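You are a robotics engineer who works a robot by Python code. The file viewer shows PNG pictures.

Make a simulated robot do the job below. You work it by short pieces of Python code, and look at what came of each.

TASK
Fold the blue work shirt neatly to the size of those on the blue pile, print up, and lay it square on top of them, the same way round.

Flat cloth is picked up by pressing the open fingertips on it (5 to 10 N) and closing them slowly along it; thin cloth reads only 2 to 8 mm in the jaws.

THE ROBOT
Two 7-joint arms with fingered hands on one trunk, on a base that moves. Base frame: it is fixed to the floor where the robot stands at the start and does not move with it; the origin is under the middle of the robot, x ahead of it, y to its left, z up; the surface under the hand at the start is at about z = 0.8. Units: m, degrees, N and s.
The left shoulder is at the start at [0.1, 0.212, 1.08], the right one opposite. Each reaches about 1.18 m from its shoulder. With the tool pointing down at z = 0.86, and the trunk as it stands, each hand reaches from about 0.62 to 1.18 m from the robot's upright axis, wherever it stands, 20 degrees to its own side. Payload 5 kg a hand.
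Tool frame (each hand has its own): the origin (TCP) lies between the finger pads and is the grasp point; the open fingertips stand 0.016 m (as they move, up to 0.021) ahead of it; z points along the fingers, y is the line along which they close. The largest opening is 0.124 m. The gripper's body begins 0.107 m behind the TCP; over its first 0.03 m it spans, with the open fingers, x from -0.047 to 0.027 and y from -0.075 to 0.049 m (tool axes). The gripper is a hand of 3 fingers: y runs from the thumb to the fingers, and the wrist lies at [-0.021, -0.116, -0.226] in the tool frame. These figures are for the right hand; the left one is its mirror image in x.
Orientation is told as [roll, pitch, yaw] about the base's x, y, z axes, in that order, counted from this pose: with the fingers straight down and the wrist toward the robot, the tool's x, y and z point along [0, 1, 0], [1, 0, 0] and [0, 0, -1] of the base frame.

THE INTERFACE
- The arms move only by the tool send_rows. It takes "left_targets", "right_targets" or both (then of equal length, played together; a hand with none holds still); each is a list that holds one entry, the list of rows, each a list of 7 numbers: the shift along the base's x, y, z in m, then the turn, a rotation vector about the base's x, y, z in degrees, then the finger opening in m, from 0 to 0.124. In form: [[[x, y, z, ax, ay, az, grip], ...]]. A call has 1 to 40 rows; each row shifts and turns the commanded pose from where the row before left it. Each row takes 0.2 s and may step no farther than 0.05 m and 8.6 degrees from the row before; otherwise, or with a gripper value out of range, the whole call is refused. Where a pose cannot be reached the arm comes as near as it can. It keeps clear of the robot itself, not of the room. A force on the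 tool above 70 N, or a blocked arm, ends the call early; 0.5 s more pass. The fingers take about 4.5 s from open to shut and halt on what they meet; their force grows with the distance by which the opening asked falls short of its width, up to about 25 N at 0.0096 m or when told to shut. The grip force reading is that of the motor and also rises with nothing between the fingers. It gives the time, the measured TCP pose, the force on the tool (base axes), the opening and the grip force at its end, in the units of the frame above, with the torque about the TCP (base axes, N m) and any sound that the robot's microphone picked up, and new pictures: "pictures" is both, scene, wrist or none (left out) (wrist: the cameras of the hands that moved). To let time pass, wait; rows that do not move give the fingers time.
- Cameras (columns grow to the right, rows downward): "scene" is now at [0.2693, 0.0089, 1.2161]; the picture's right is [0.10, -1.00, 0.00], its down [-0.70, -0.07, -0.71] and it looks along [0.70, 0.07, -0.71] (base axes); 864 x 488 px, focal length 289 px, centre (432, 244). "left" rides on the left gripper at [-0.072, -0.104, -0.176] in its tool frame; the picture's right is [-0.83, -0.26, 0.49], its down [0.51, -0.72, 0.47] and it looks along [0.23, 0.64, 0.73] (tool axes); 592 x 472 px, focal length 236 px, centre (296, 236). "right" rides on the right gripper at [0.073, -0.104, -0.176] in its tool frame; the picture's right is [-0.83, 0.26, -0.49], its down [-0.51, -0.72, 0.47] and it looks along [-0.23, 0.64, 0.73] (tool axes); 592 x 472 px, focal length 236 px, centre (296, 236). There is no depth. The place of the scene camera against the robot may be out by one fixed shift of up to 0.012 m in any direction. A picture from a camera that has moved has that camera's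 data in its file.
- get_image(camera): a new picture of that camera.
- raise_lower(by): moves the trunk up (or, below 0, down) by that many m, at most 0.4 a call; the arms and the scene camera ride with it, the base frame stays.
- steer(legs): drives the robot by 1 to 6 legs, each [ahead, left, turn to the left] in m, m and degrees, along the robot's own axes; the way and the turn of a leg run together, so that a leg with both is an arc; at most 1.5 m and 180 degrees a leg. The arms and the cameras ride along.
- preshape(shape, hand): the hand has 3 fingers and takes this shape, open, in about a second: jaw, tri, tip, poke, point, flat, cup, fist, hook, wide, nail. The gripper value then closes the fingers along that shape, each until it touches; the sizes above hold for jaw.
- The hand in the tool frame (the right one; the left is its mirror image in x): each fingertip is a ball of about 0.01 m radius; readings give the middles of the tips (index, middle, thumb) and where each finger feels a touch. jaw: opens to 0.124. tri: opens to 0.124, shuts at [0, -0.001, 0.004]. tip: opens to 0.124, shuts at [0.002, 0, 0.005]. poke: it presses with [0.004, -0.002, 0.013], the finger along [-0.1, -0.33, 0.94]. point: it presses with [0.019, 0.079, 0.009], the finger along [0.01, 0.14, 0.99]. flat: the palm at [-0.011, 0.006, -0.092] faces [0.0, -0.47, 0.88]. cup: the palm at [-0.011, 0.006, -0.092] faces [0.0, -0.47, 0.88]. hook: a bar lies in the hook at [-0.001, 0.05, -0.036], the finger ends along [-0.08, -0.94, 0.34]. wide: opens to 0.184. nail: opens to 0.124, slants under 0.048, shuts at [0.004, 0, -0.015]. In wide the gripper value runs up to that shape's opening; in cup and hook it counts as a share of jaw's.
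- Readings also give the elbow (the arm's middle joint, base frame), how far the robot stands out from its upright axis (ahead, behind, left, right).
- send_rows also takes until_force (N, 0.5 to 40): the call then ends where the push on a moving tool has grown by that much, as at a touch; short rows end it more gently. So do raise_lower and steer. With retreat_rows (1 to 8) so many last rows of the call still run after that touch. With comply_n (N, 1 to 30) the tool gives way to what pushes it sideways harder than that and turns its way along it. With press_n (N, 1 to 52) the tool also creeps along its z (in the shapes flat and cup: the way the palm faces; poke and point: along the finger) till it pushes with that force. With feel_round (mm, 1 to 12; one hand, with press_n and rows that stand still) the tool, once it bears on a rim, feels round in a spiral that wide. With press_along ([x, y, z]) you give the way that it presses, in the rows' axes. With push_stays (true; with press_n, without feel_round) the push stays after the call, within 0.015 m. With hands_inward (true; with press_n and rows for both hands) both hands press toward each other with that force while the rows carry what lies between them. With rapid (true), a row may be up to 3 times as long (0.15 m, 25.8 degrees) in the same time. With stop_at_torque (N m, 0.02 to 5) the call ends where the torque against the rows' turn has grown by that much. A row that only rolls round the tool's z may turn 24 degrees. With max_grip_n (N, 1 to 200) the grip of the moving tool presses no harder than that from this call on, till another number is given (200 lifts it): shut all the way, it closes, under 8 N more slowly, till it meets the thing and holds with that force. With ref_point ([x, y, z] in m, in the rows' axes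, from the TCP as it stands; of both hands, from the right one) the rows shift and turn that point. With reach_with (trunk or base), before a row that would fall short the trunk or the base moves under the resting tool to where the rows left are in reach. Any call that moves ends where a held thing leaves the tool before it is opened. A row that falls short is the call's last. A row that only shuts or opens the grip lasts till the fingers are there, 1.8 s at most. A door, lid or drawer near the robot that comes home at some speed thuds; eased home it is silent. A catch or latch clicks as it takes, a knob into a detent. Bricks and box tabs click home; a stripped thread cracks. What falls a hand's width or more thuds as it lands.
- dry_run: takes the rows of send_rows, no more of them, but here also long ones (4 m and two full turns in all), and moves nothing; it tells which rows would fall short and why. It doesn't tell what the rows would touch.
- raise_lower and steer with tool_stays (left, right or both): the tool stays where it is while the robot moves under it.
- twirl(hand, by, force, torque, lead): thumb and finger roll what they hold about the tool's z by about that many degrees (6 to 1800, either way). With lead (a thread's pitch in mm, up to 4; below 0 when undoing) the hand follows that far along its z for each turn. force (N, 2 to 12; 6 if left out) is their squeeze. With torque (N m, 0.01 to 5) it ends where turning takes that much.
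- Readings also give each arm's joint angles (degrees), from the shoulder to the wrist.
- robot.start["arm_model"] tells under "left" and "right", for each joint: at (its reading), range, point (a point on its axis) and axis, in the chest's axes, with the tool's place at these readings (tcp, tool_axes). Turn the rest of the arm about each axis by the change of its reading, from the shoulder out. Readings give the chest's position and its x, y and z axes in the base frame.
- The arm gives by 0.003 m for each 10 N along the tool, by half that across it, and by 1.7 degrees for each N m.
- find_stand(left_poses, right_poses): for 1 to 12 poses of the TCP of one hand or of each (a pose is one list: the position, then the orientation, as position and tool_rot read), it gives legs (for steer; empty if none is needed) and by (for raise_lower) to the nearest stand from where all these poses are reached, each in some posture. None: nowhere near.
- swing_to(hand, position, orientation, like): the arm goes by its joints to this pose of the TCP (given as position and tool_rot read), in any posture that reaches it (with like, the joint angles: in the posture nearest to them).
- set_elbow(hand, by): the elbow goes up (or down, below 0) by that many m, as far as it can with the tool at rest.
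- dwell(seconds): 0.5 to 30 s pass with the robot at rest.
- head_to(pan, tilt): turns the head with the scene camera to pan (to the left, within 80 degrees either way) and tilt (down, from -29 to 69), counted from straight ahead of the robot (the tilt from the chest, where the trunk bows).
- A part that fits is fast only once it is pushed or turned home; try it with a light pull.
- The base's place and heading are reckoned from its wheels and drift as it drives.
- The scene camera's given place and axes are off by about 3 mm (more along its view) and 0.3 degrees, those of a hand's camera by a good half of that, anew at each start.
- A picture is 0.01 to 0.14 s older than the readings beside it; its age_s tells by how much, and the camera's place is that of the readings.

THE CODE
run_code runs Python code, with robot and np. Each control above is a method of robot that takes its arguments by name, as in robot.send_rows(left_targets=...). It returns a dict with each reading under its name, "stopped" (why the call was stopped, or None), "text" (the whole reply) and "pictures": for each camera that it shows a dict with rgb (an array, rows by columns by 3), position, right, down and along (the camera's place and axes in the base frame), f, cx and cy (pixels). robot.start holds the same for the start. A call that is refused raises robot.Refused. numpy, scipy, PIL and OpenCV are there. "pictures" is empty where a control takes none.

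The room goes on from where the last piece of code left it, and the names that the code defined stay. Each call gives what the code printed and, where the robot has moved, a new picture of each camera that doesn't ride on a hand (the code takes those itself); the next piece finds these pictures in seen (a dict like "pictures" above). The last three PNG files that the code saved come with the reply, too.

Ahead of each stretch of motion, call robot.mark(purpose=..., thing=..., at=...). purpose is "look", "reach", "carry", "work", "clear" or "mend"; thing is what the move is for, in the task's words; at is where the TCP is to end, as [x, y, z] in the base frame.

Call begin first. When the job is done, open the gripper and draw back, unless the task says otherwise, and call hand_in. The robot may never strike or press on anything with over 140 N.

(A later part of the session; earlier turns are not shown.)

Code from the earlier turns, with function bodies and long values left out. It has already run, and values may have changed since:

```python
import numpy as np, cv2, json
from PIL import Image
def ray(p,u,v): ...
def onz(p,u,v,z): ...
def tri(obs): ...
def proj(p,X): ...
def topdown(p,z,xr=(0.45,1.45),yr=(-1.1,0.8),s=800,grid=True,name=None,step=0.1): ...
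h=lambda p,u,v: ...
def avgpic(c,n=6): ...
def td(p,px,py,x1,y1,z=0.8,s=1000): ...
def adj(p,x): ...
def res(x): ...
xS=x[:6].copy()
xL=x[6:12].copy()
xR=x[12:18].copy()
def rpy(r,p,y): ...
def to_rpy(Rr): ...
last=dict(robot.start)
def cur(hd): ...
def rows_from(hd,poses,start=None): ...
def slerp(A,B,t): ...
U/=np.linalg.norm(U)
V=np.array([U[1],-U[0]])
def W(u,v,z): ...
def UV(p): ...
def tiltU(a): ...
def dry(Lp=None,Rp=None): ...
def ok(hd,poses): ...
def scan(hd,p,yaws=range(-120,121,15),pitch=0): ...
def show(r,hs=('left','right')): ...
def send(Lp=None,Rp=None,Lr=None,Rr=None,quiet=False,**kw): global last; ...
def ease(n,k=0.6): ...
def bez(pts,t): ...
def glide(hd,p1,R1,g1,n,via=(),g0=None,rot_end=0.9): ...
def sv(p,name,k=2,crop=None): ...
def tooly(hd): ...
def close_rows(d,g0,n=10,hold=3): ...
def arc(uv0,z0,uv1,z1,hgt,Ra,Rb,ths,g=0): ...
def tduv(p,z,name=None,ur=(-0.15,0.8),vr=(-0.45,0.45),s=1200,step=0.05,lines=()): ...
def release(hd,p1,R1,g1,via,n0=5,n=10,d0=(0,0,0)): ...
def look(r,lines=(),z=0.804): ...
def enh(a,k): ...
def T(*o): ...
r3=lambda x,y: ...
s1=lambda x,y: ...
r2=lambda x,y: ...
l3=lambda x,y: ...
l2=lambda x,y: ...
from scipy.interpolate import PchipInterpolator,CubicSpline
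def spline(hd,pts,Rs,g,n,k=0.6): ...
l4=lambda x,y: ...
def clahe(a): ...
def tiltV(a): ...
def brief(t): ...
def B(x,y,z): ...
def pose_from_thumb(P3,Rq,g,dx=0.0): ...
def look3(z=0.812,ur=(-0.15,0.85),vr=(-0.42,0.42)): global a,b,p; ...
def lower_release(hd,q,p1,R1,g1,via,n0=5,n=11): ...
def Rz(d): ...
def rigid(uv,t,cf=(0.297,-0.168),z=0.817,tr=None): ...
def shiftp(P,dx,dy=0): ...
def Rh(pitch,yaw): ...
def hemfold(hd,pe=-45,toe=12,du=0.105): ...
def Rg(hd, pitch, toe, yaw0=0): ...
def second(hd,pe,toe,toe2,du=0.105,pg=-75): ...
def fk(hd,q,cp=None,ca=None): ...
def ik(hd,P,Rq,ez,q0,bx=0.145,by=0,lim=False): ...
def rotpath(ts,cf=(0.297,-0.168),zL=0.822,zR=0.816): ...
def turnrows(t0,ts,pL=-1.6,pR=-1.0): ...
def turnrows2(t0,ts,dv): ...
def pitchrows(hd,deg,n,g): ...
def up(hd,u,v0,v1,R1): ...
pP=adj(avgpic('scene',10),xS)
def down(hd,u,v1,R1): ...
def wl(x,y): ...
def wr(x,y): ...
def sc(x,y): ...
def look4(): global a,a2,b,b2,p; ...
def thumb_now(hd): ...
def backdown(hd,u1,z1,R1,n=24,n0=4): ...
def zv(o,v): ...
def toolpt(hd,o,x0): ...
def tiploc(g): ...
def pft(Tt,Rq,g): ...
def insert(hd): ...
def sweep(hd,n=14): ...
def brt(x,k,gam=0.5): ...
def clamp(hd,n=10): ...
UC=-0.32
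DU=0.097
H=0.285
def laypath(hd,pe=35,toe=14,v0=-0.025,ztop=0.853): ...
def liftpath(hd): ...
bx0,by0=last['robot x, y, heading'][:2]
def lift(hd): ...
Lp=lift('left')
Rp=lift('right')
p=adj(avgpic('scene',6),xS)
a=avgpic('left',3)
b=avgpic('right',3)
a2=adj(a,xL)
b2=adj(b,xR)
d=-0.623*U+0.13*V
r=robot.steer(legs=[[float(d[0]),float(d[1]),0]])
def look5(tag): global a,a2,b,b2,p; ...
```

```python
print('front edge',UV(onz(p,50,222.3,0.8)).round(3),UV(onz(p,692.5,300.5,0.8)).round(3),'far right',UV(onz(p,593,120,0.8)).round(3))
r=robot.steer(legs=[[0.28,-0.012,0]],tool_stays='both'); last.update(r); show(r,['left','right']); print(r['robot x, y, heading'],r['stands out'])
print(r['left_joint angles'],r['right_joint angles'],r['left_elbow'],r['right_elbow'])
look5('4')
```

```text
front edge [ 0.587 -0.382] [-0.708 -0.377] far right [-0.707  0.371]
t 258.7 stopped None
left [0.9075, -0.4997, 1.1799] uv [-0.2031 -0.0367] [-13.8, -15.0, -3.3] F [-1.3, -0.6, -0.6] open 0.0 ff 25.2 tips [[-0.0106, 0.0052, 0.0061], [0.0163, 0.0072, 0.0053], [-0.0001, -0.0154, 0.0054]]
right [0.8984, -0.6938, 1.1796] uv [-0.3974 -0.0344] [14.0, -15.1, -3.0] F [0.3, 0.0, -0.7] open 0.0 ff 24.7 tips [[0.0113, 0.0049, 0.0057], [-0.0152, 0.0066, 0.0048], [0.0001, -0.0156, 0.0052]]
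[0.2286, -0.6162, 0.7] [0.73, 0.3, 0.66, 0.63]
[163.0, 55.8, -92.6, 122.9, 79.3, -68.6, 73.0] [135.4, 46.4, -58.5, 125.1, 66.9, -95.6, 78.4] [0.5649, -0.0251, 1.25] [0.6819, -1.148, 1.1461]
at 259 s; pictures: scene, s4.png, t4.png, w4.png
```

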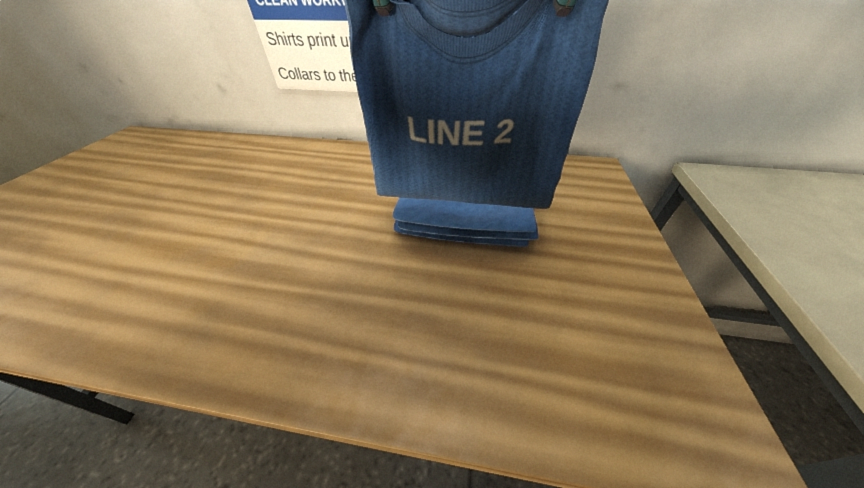

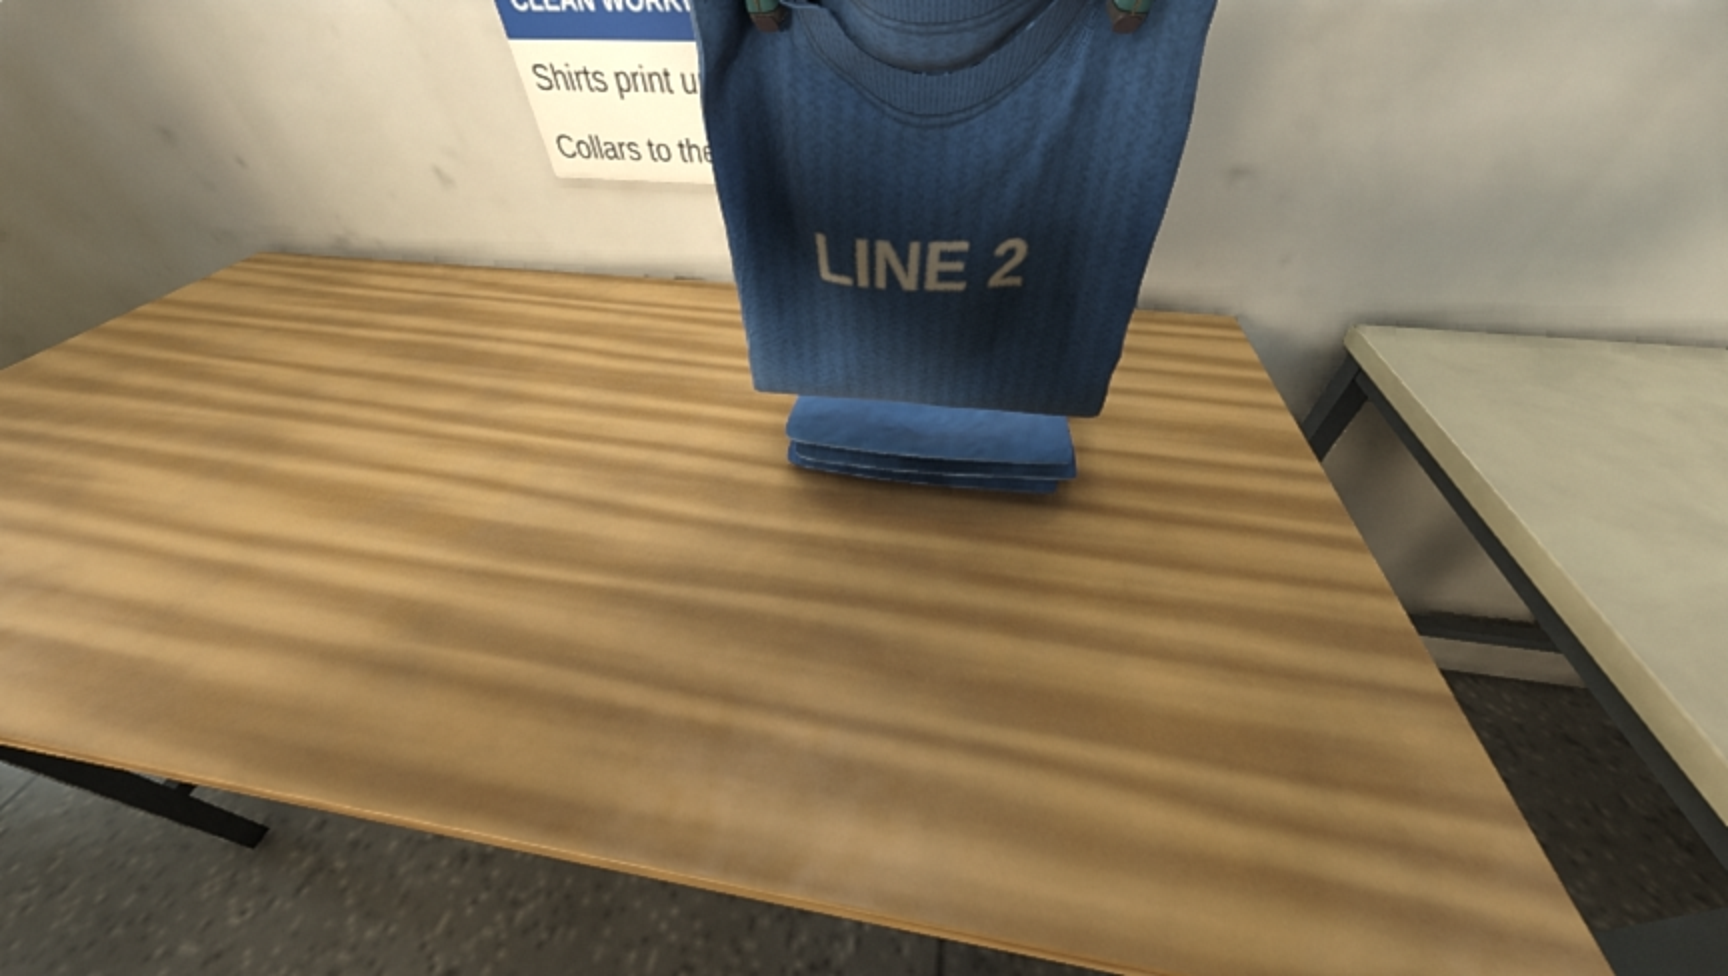

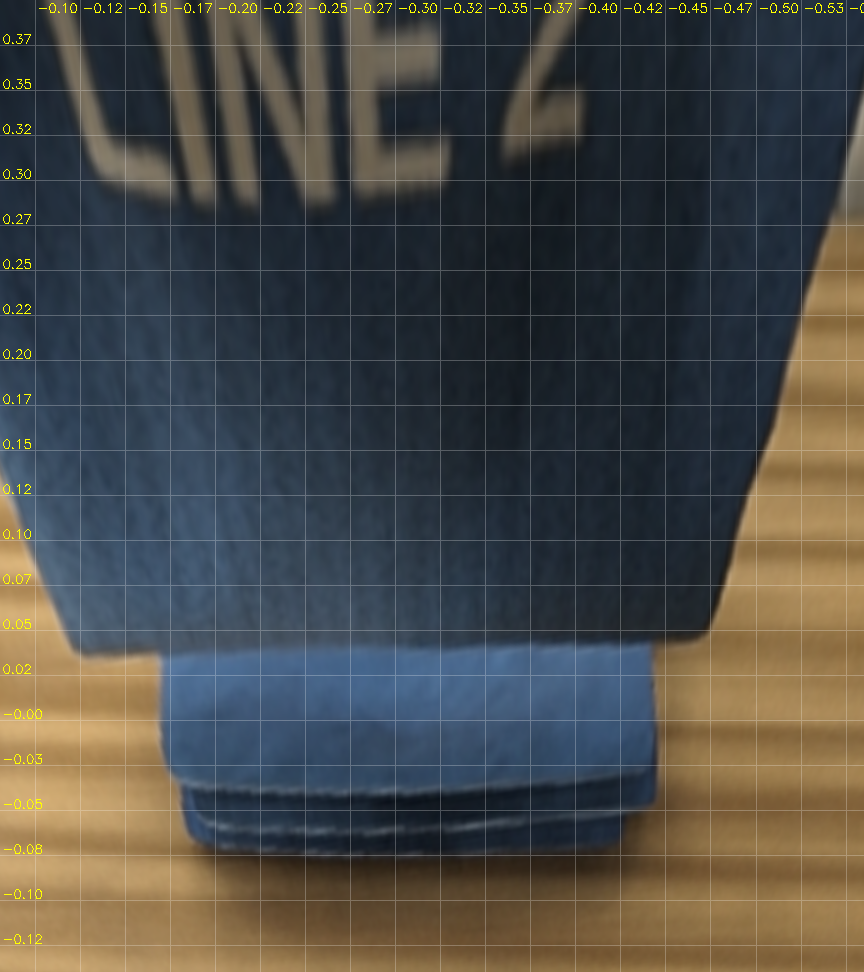

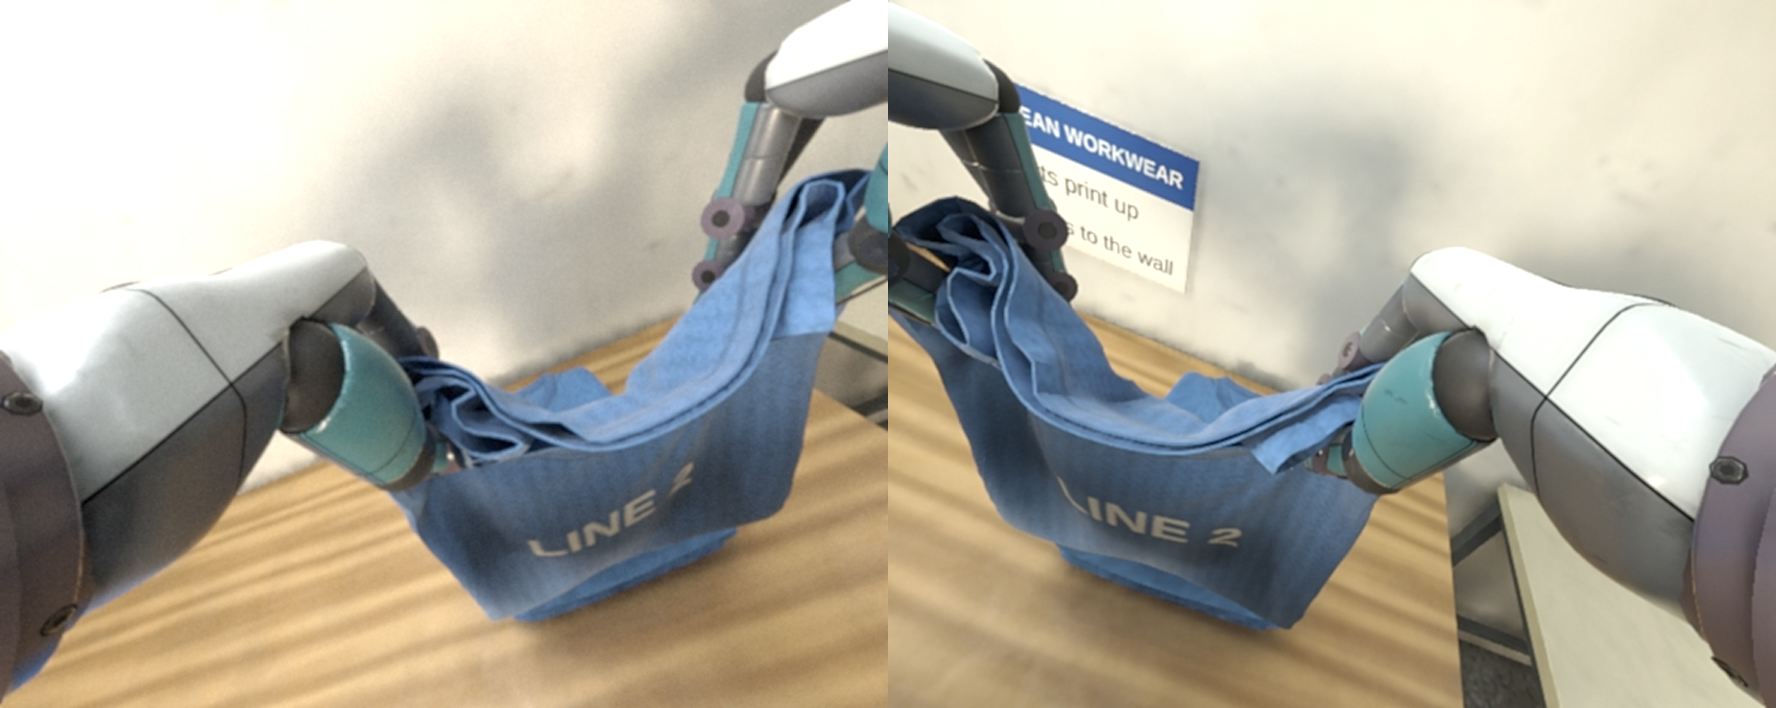

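```python
Image.fromarray(np.hstack([enh(a['rgb'][215:295,320:440],7),enh(b['rgb'][215:295,160:280],7)])).save('z4.png')
def pp(x,y): return (pP,615+x/7,110+y/7)
print('far left',T(pp(160,105),wr(1187,375)))
print('far right',T(pp(835,130),wl(585,370)))
print('BL',T(wl(492,618),sc(756,390))); print('BR',T(wr(1290,628),sc(1100,416)))
for nm,px in (('sign BL',((p,555/2,177/2),(pP,980/2,155/2),wr(1187,291))),):
    print(nm,T(px[0],px[1]))
print('sign BR',T((pP,1226/2,161/2),wr(1187,291)))
print(p['position'],UV(p['position']))
```

```text
far left (array([-0.168,  0.269]), np.float64(0.859), [0.0039, 0.0039])
far right (array([-0.426,  0.286]), np.float64(0.858), [0.0045, 0.0045])
BL (array([-0.158, -0.045]), np.float64(0.912), [0.0004, 0.0004])
BR (array([-0.446, -0.053]), np.float64(0.924), [0.0019, 0.0019])
sign BL (array([0.262, 0.363]), np.float64(0.945), [0.0002, 0.0002])
sign BR (array([-0.096,  0.384]), np.float64(0.944), [0.001, 0.001])
[ 0.4966 -0.5979  1.2077] [-0.3252 -0.4411]
at 259 s; pictures: z4.png
```

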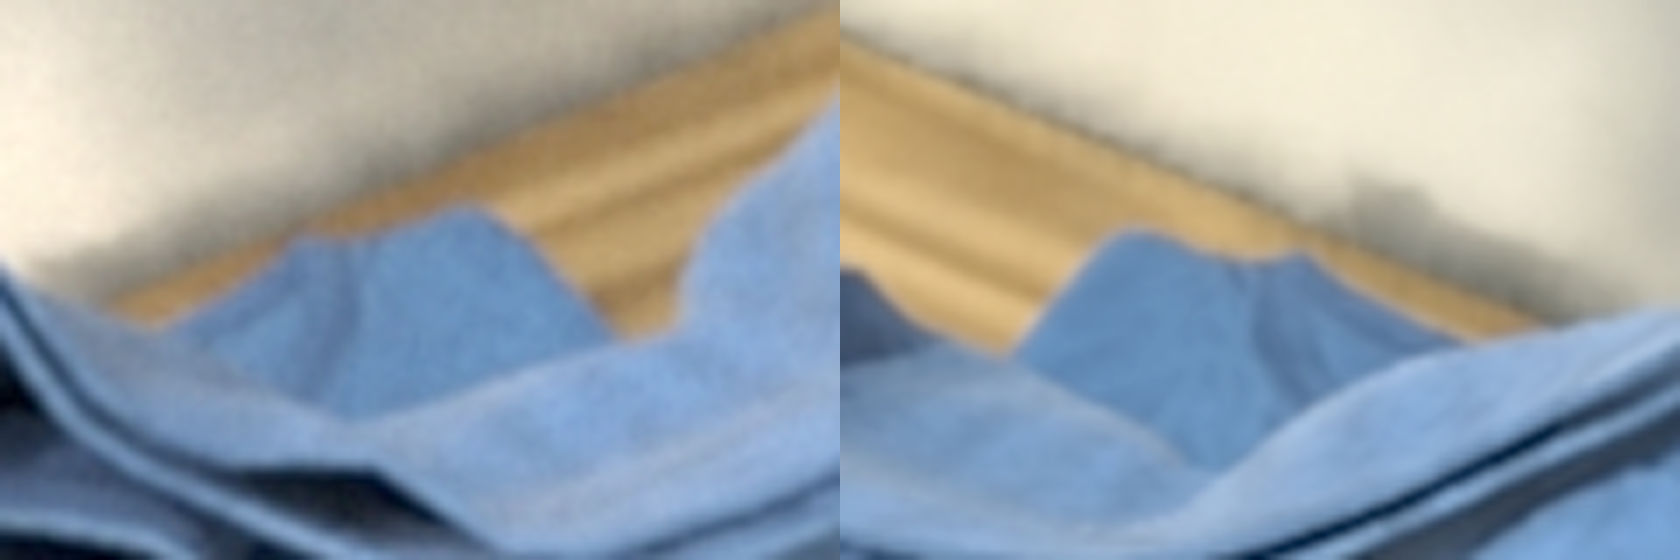

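```python
UC=-0.3055; DU=0.097; V0=-0.022; ROT=1.2
def PL(hd,dv,z,du=0):
    sg=1 if hd=='left' else -1
    return W(UC+sg*(DU+du)+np.radians(ROT)*(dv-0.12),V0+dv-sg*DU*np.radians(ROT),z)
def RL_(hd,pt,toe=14): return Rz(ROT)*Rg(hd,pt,toe,0)
st1=[(-0.004,1.15,-11),(0.002,1.124,-7),(0.026,1.108,-3),(0.066,1.077,4),(0.12,1.028,14)]
st2=[(0.18,0.97,26),(0.228,0.922,35),(0.252,0.895,38),(0.258,0.883,38)]
Lp=spline('left',[PL('left',a_,z_) for a_,z_,_ in st1],[RL_('left',c_) for *_,c_ in st1],0,16)
Rp=spline('right',[PL('right',a_,z_) for a_,z_,_ in st1],[RL_('right',c_) for *_,c_ in st1],0,16)
L2=[(PL('left',a_,z_),RL_('left',c_),0) for a_,z_,c_ in st2]+[(PL('left',0.30,0.91,0.03),RL_('left',20),0.03)]
R2=[(PL('right',a_,z_),RL_('right',c_),0) for a_,z_,c_ in st2]+[(PL('right',0.30,0.91,0.03),RL_('right',20),0.03)]
t=brief(dry(Lp+L2,Rp+R2)); print(t)
if t==['every row is in reach']:
    robot.mark(purpose="carry",thing="folded blue work shirt (onto the blue pile)",at=[float(x) for x in R2[-2][0]])
    r=send(Lp,Rp); look5('5')
```

```text
['every row is in reach']
t 262.9 stopped None
left [1.0397, -0.5122, 1.0286] uv [-0.2079  0.096 ] [-14.0, 13.7, -2.0] F [1.2, -0.3, -0.8] open 0.0 ff 24.9 tips [[-0.0109, 0.0043, 0.0046], [0.0163, 0.0072, 0.0053], [0.0006, -0.0157, 0.0056]]
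right [1.0325, -0.7064, 1.0277] uv [-0.4022  0.1002] [13.7, 13.9, -2.1] F [-0.6, 0.3, -0.9] open 0.0 ff 25.5 tips [[0.0106, 0.0052, 0.0054], [-0.0152, 0.0066, 0.0048], [0.0001, -0.0156, 0.0052]]
at 264 s; pictures: scene, s5.png, t5.png, w5.png
```

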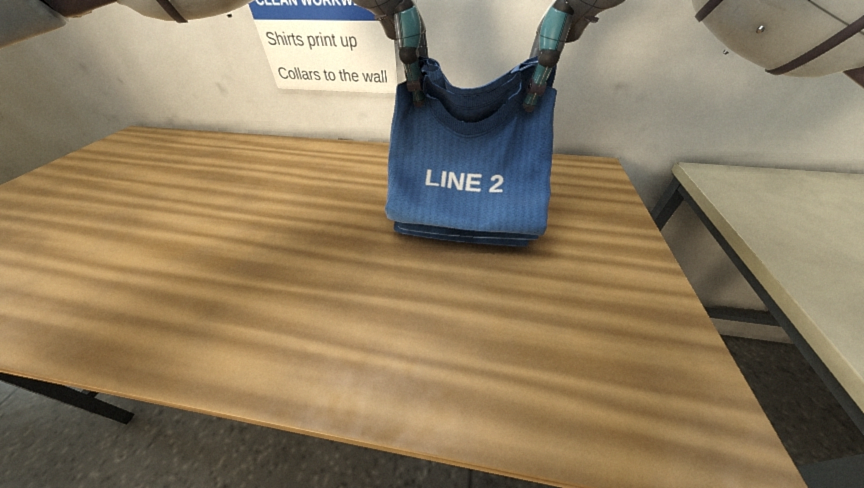

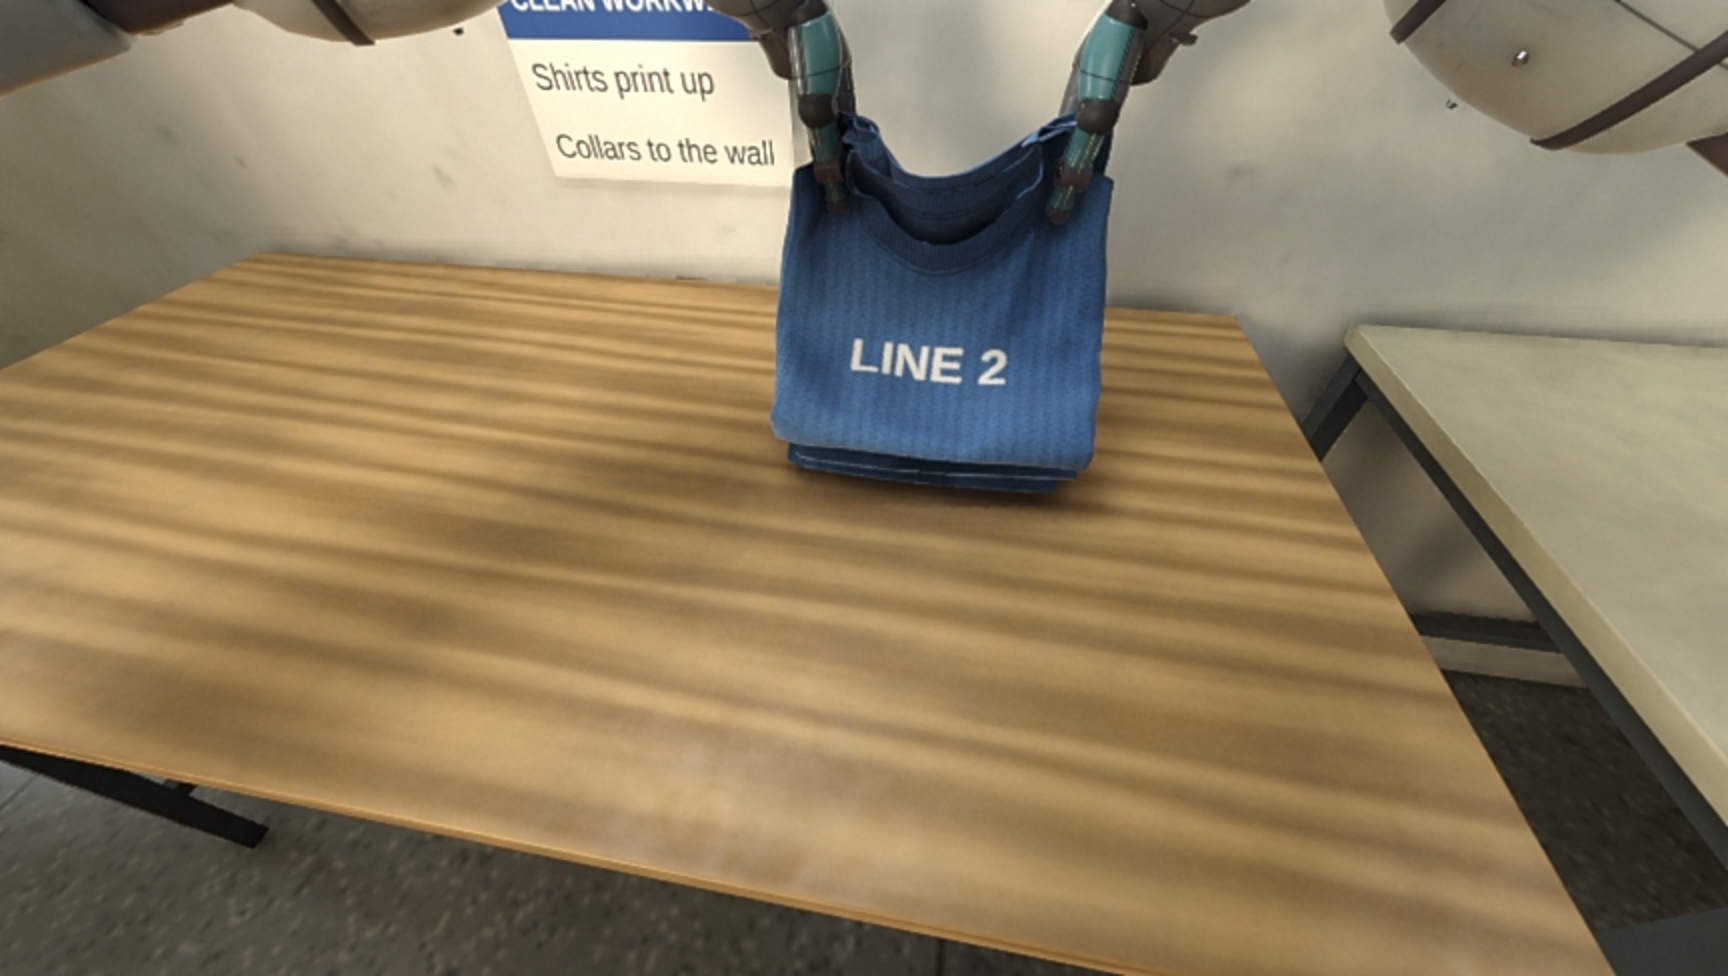

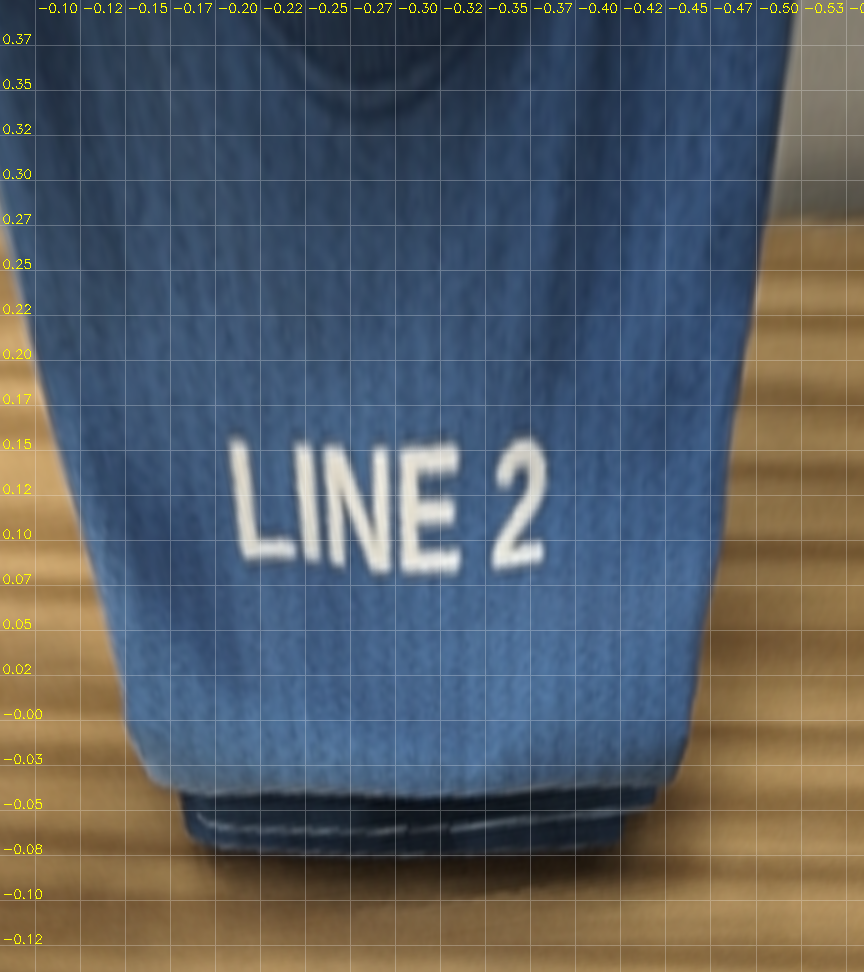

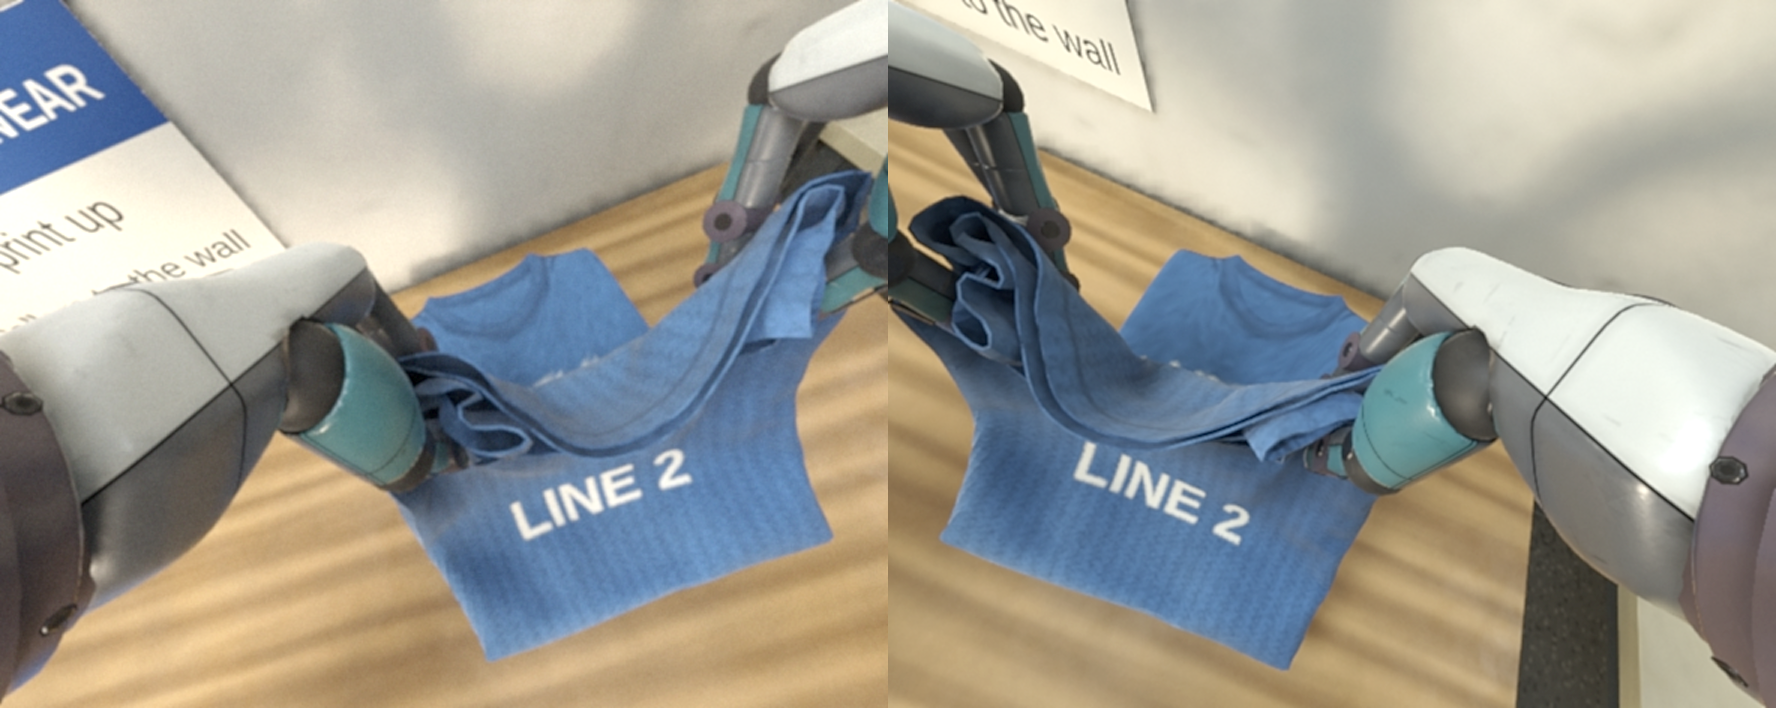

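```python
print('fold L',T(wl(489,661),wr(941,541)))
print('fold R',T(wl(832,538),wr(1288,669)))
print('pile collar L',T(wl(429,297),wr(1238,255)))
print('pile collar R',T(wl(531,254),wr(1342,295)))
print('pile far R',T(wl(588,249),pp(835,130)),UV(onz(*wl(588,249),0.857)).round(3),'far L',UV(onz(*wr(1186,250),0.857)).round(3))
print('hem mid',T(wl(640,447),wr(1135,442),sc(940,178)))
print('text L/2',T(wl(522,537),wr(1076,477)),T(wl(690,480),wr(1241,541)))
Image.fromarray(enh(p['rgb'][40:260,370:580],5)).save('z5.png')
```

```text
fold L (array([-0.166, -0.057]), np.float64(0.871), [0.002, 0.002])
fold R (array([-0.456, -0.053]), np.float64(0.865), [0.0017, 0.0017])
pile collar L (array([-0.22,  0.33]), np.float64(0.825), [0.0025, 0.0025])
pile collar R (array([-0.374,  0.338]), np.float64(0.824), [0.0004, 0.0004])
pile far R (array([-0.425,  0.29 ]), np.float64(0.858), [0.0011, 0.0011]) [-0.427  0.29 ] far L [-0.176  0.281]
hem mid (array([-0.303,  0.051]), np.float64(1.054), [0.006, 0.01, 0.0066])
text L/2 (array([-0.227,  0.018]), np.float64(0.875), [0.0029, 0.0029]) (array([-0.379,  0.019]), np.float64(0.877), [0.0009, 0.0009])
at 264 s; pictures: z5.png
```

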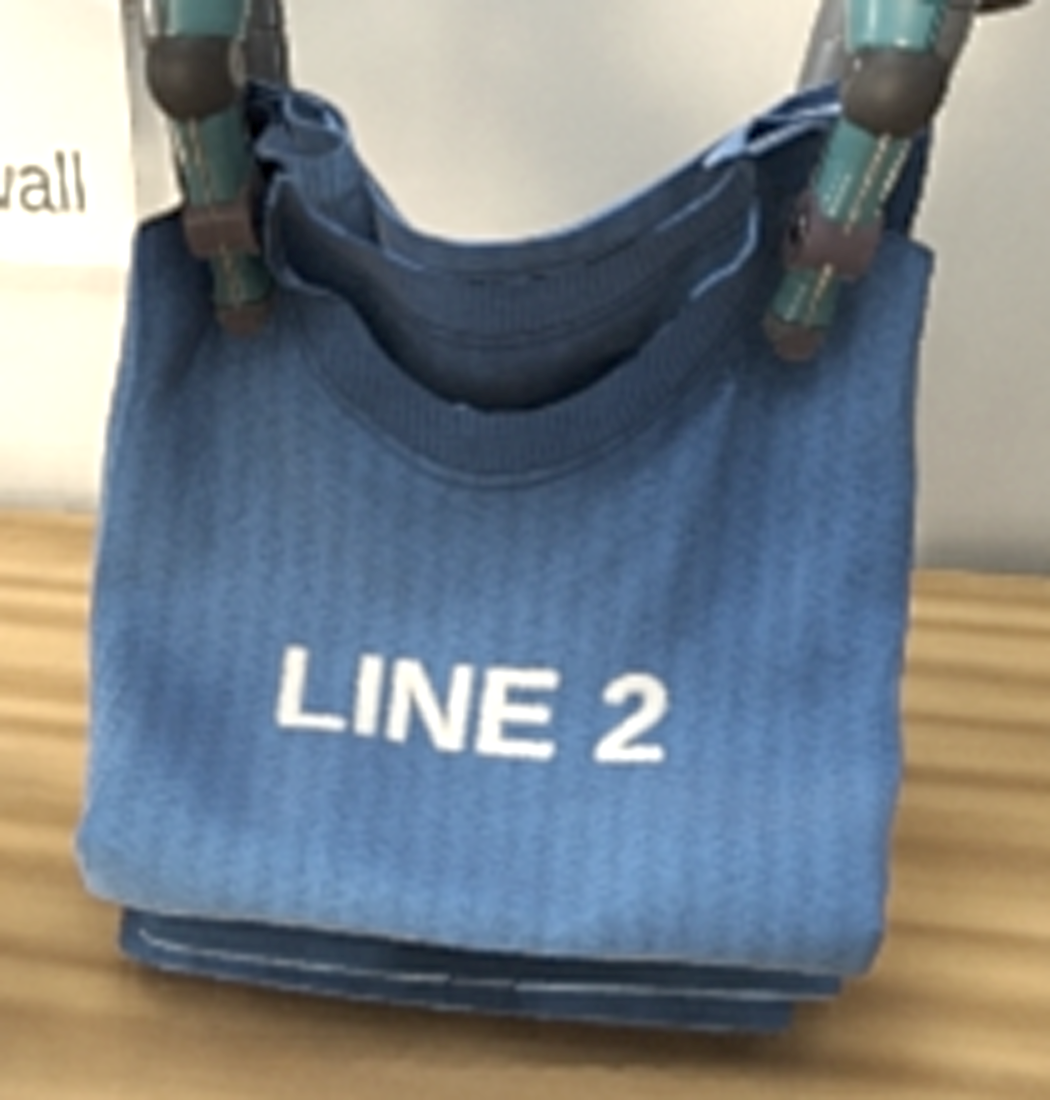

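```python
st2=[(0.185,0.975,27,0.002),(0.235,0.928,36,0.004),(0.255,0.898,39,0.004),(0.260,0.886,39,0.004)]
Lp=spline('left',[PL('left',a_,z_,d_) for a_,z_,_,d_ in st2],[RL_('left',c_) for _,_,c_,_ in st2],0,14)
Rp=spline('right',[PL('right',a_,z_,d_) for a_,z_,_,d_ in st2],[RL_('right',c_) for _,_,c_,_ in st2],0,14)
t=brief(dry(Lp,Rp)); print(t)
if t==['every row is in reach']:
    r=send(Lp,Rp); look5('6'); print(r['left_joint angles'],r['right_joint angles'],r['stands out'])
    Image.fromarray(enh(p['rgb'][80:260,360:580],6)).save('s6.png')
```

```text
['every row is in reach']
t 267.3 stopped None
left [1.1802, -0.5147, 0.8855] uv [-0.2022  0.2364] [-14.0, 39.4, -2.0] F [3.1, 0.0, -1.3] open 0.0 ff 25.2 tips [[-0.0109, 0.0043, 0.0046], [0.0166, 0.0065, 0.0051], [0.0006, -0.0157, 0.0056]]
right [1.1721, -0.7162, 0.8858] uv [-0.4038  0.2401] [14.3, 39.1, -2.0] F [-1.3, 0.2, -0.9] open 0.0 ff 24.8 tips [[0.0106, 0.0052, 0.0054], [-0.0152, 0.0066, 0.0048], [0.0001, -0.0156, 0.0052]]
[128.9, 12.4, -88.0, 32.4, 100.2, -91.4, 26.4] [122.1, 17.6, -68.3, 42.5, 82.8, -96.5, 35.5] [1.06, 0.3, 0.35, 0.42]
at 270 s; pictures: scene, t6.png, w6.png, s6.png
```

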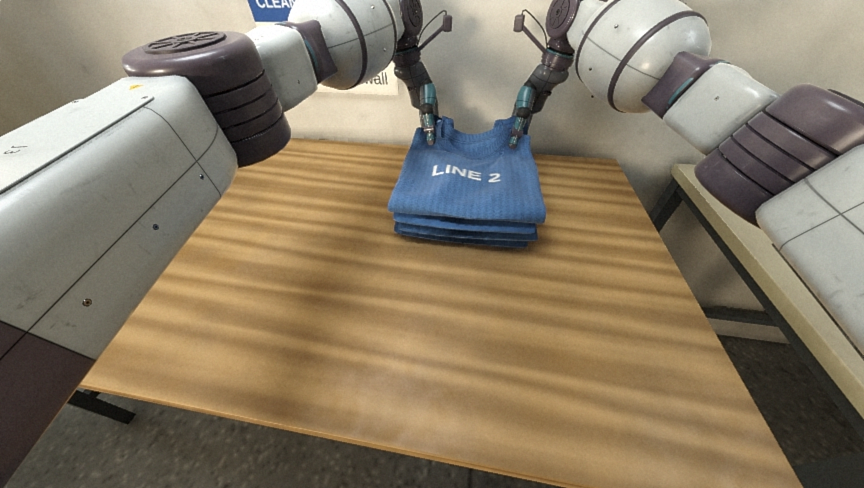

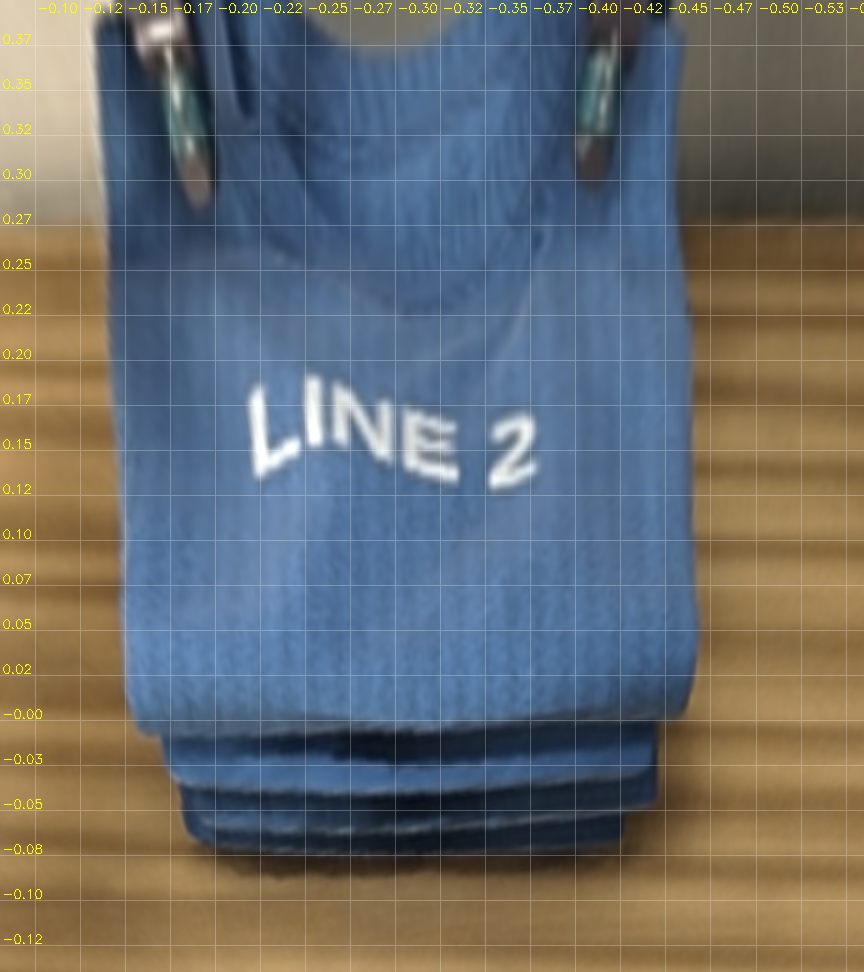

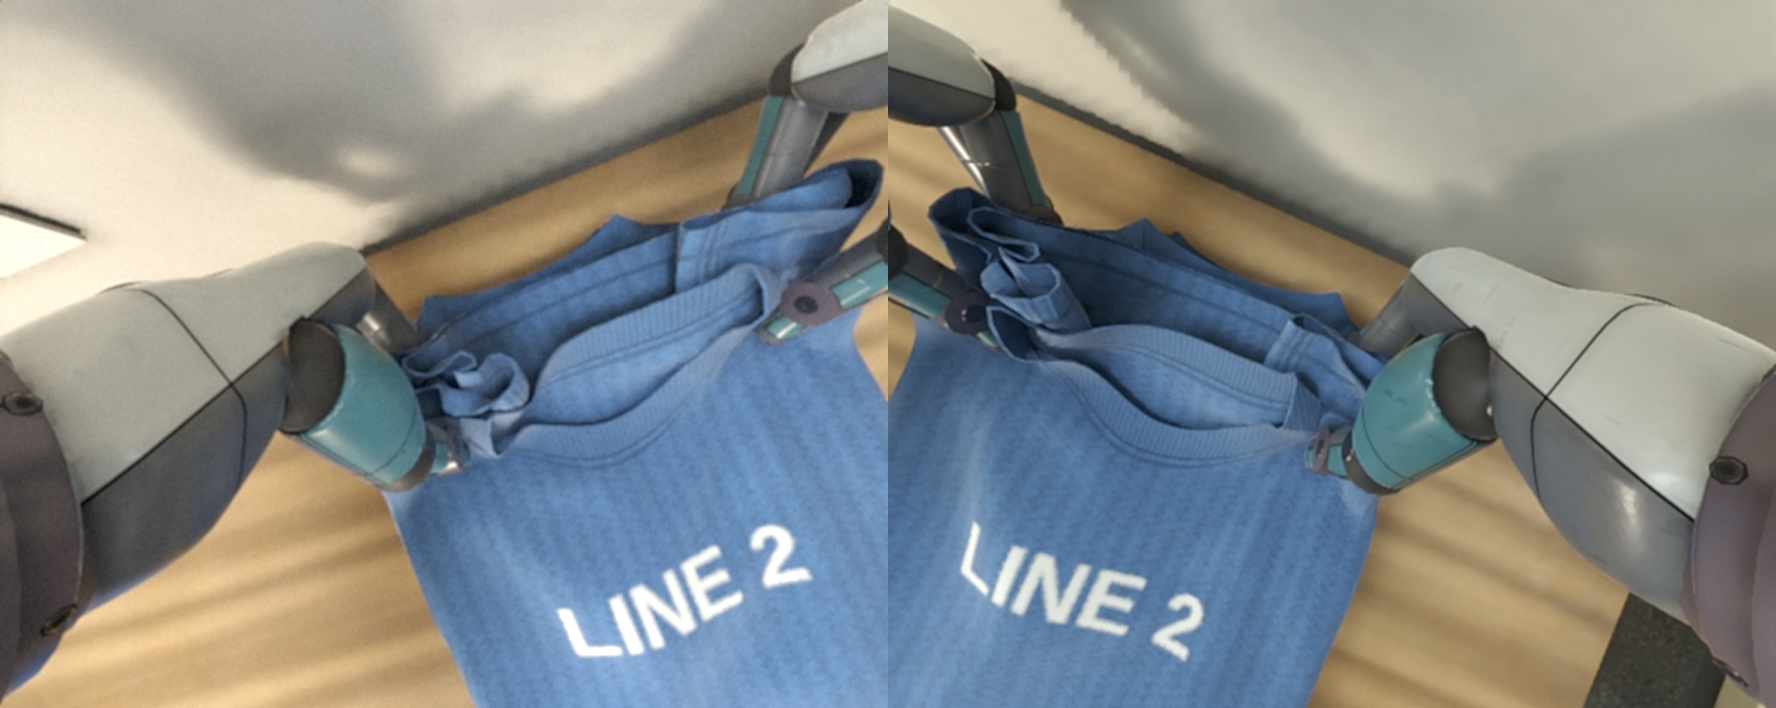

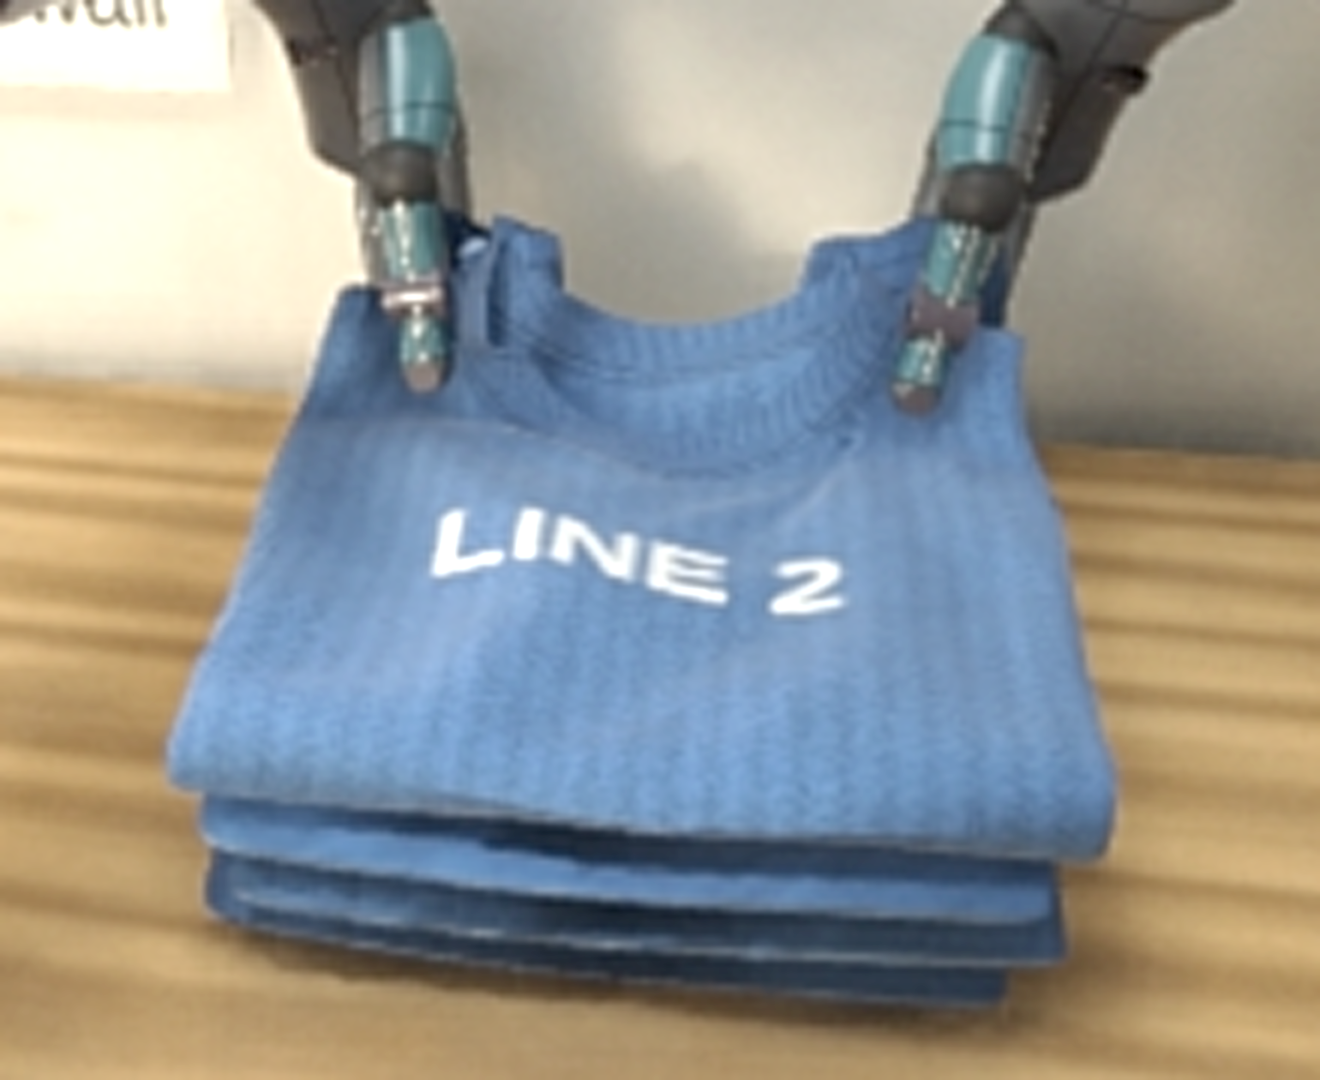

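```python
def letgo(hd):
    sg=1 if hd=='left' else -1
    P0,R0_=cur(hd); u0,v0=UV(P0); z0=P0[2]; out=[]
    for i in range(1,7):
        g=min(0.032,0.006+0.005*i)
        out.append((W(u0,v0+0.0003*i,z0+0.0011*i),R0_,g))
    pts=np.array([(0,0.002,0.0066,39),(0.012,0.026,0.008,30),(0.028,0.043,0.010,20),(0.047,0.056,0.014,10)])
    cs=CubicSpline(np.linspace(0,1,4),pts)
    for t in ease(11,0.6):
        du,dv,dz,pt=cs(t)
        out.append((W(u0+sg*du,v0+dv,z0+dz),RL_(hd,pt),0.032))
    return out
Lp=letgo('left'); Rp=letgo('right')
t=dry(Lp,Rp); print(t)
if t.startswith('every row'):
    robot.mark(purpose="clear",thing="folded blue work shirt (let go on the pile)",at=[float(x) for x in Rp[-1][0]])
    r=send(Lp,Rp); look5('7'); print(r['stands out'])
    Image.fromarray(enh(p['rgb'][80:260,360:580],6)).save('s7.png')
```

```text
every row is in reach
left fingertips at the last pose, as now bent (base frame): [[1.243, -0.483, 0.896], [1.244, -0.457, 0.89], [1.222, -0.47, 0.897]]
right fingertips at the last pose, as now bent (base frame): [[1.23, -0.754, 0.897], [1.23, -0.78, 0.89], [1.208, -0.764, 0.898]]
t 277.7 stopped None
left [1.2389, -0.4707, 0.8987] uv [-0.1548  0.2924] [-14.0, 10.0, -2.6] F [0.7, -0.2, -0.3] open 0.0317 ff 0.0 tips [[-0.0071, 0.0249, 0.0049], [0.0157, 0.0261, 0.0046], [0.0001, -0.0266, 0.004]]
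right [1.2251, -0.7661, 0.8998] uv [-0.4505  0.2959] [14.2, 10.1, -2.2] F [0.2, 0.2, -1.0] open 0.0337 ff 0.0 tips [[0.0097, 0.026, 0.0055], [-0.0159, 0.0256, 0.0051], [0.0006, -0.0265, 0.0031]]
[1.09, 0.3, 0.48, 0.52]
at 278 s; pictures: scene, t7.png, w7.png, s7.png
```

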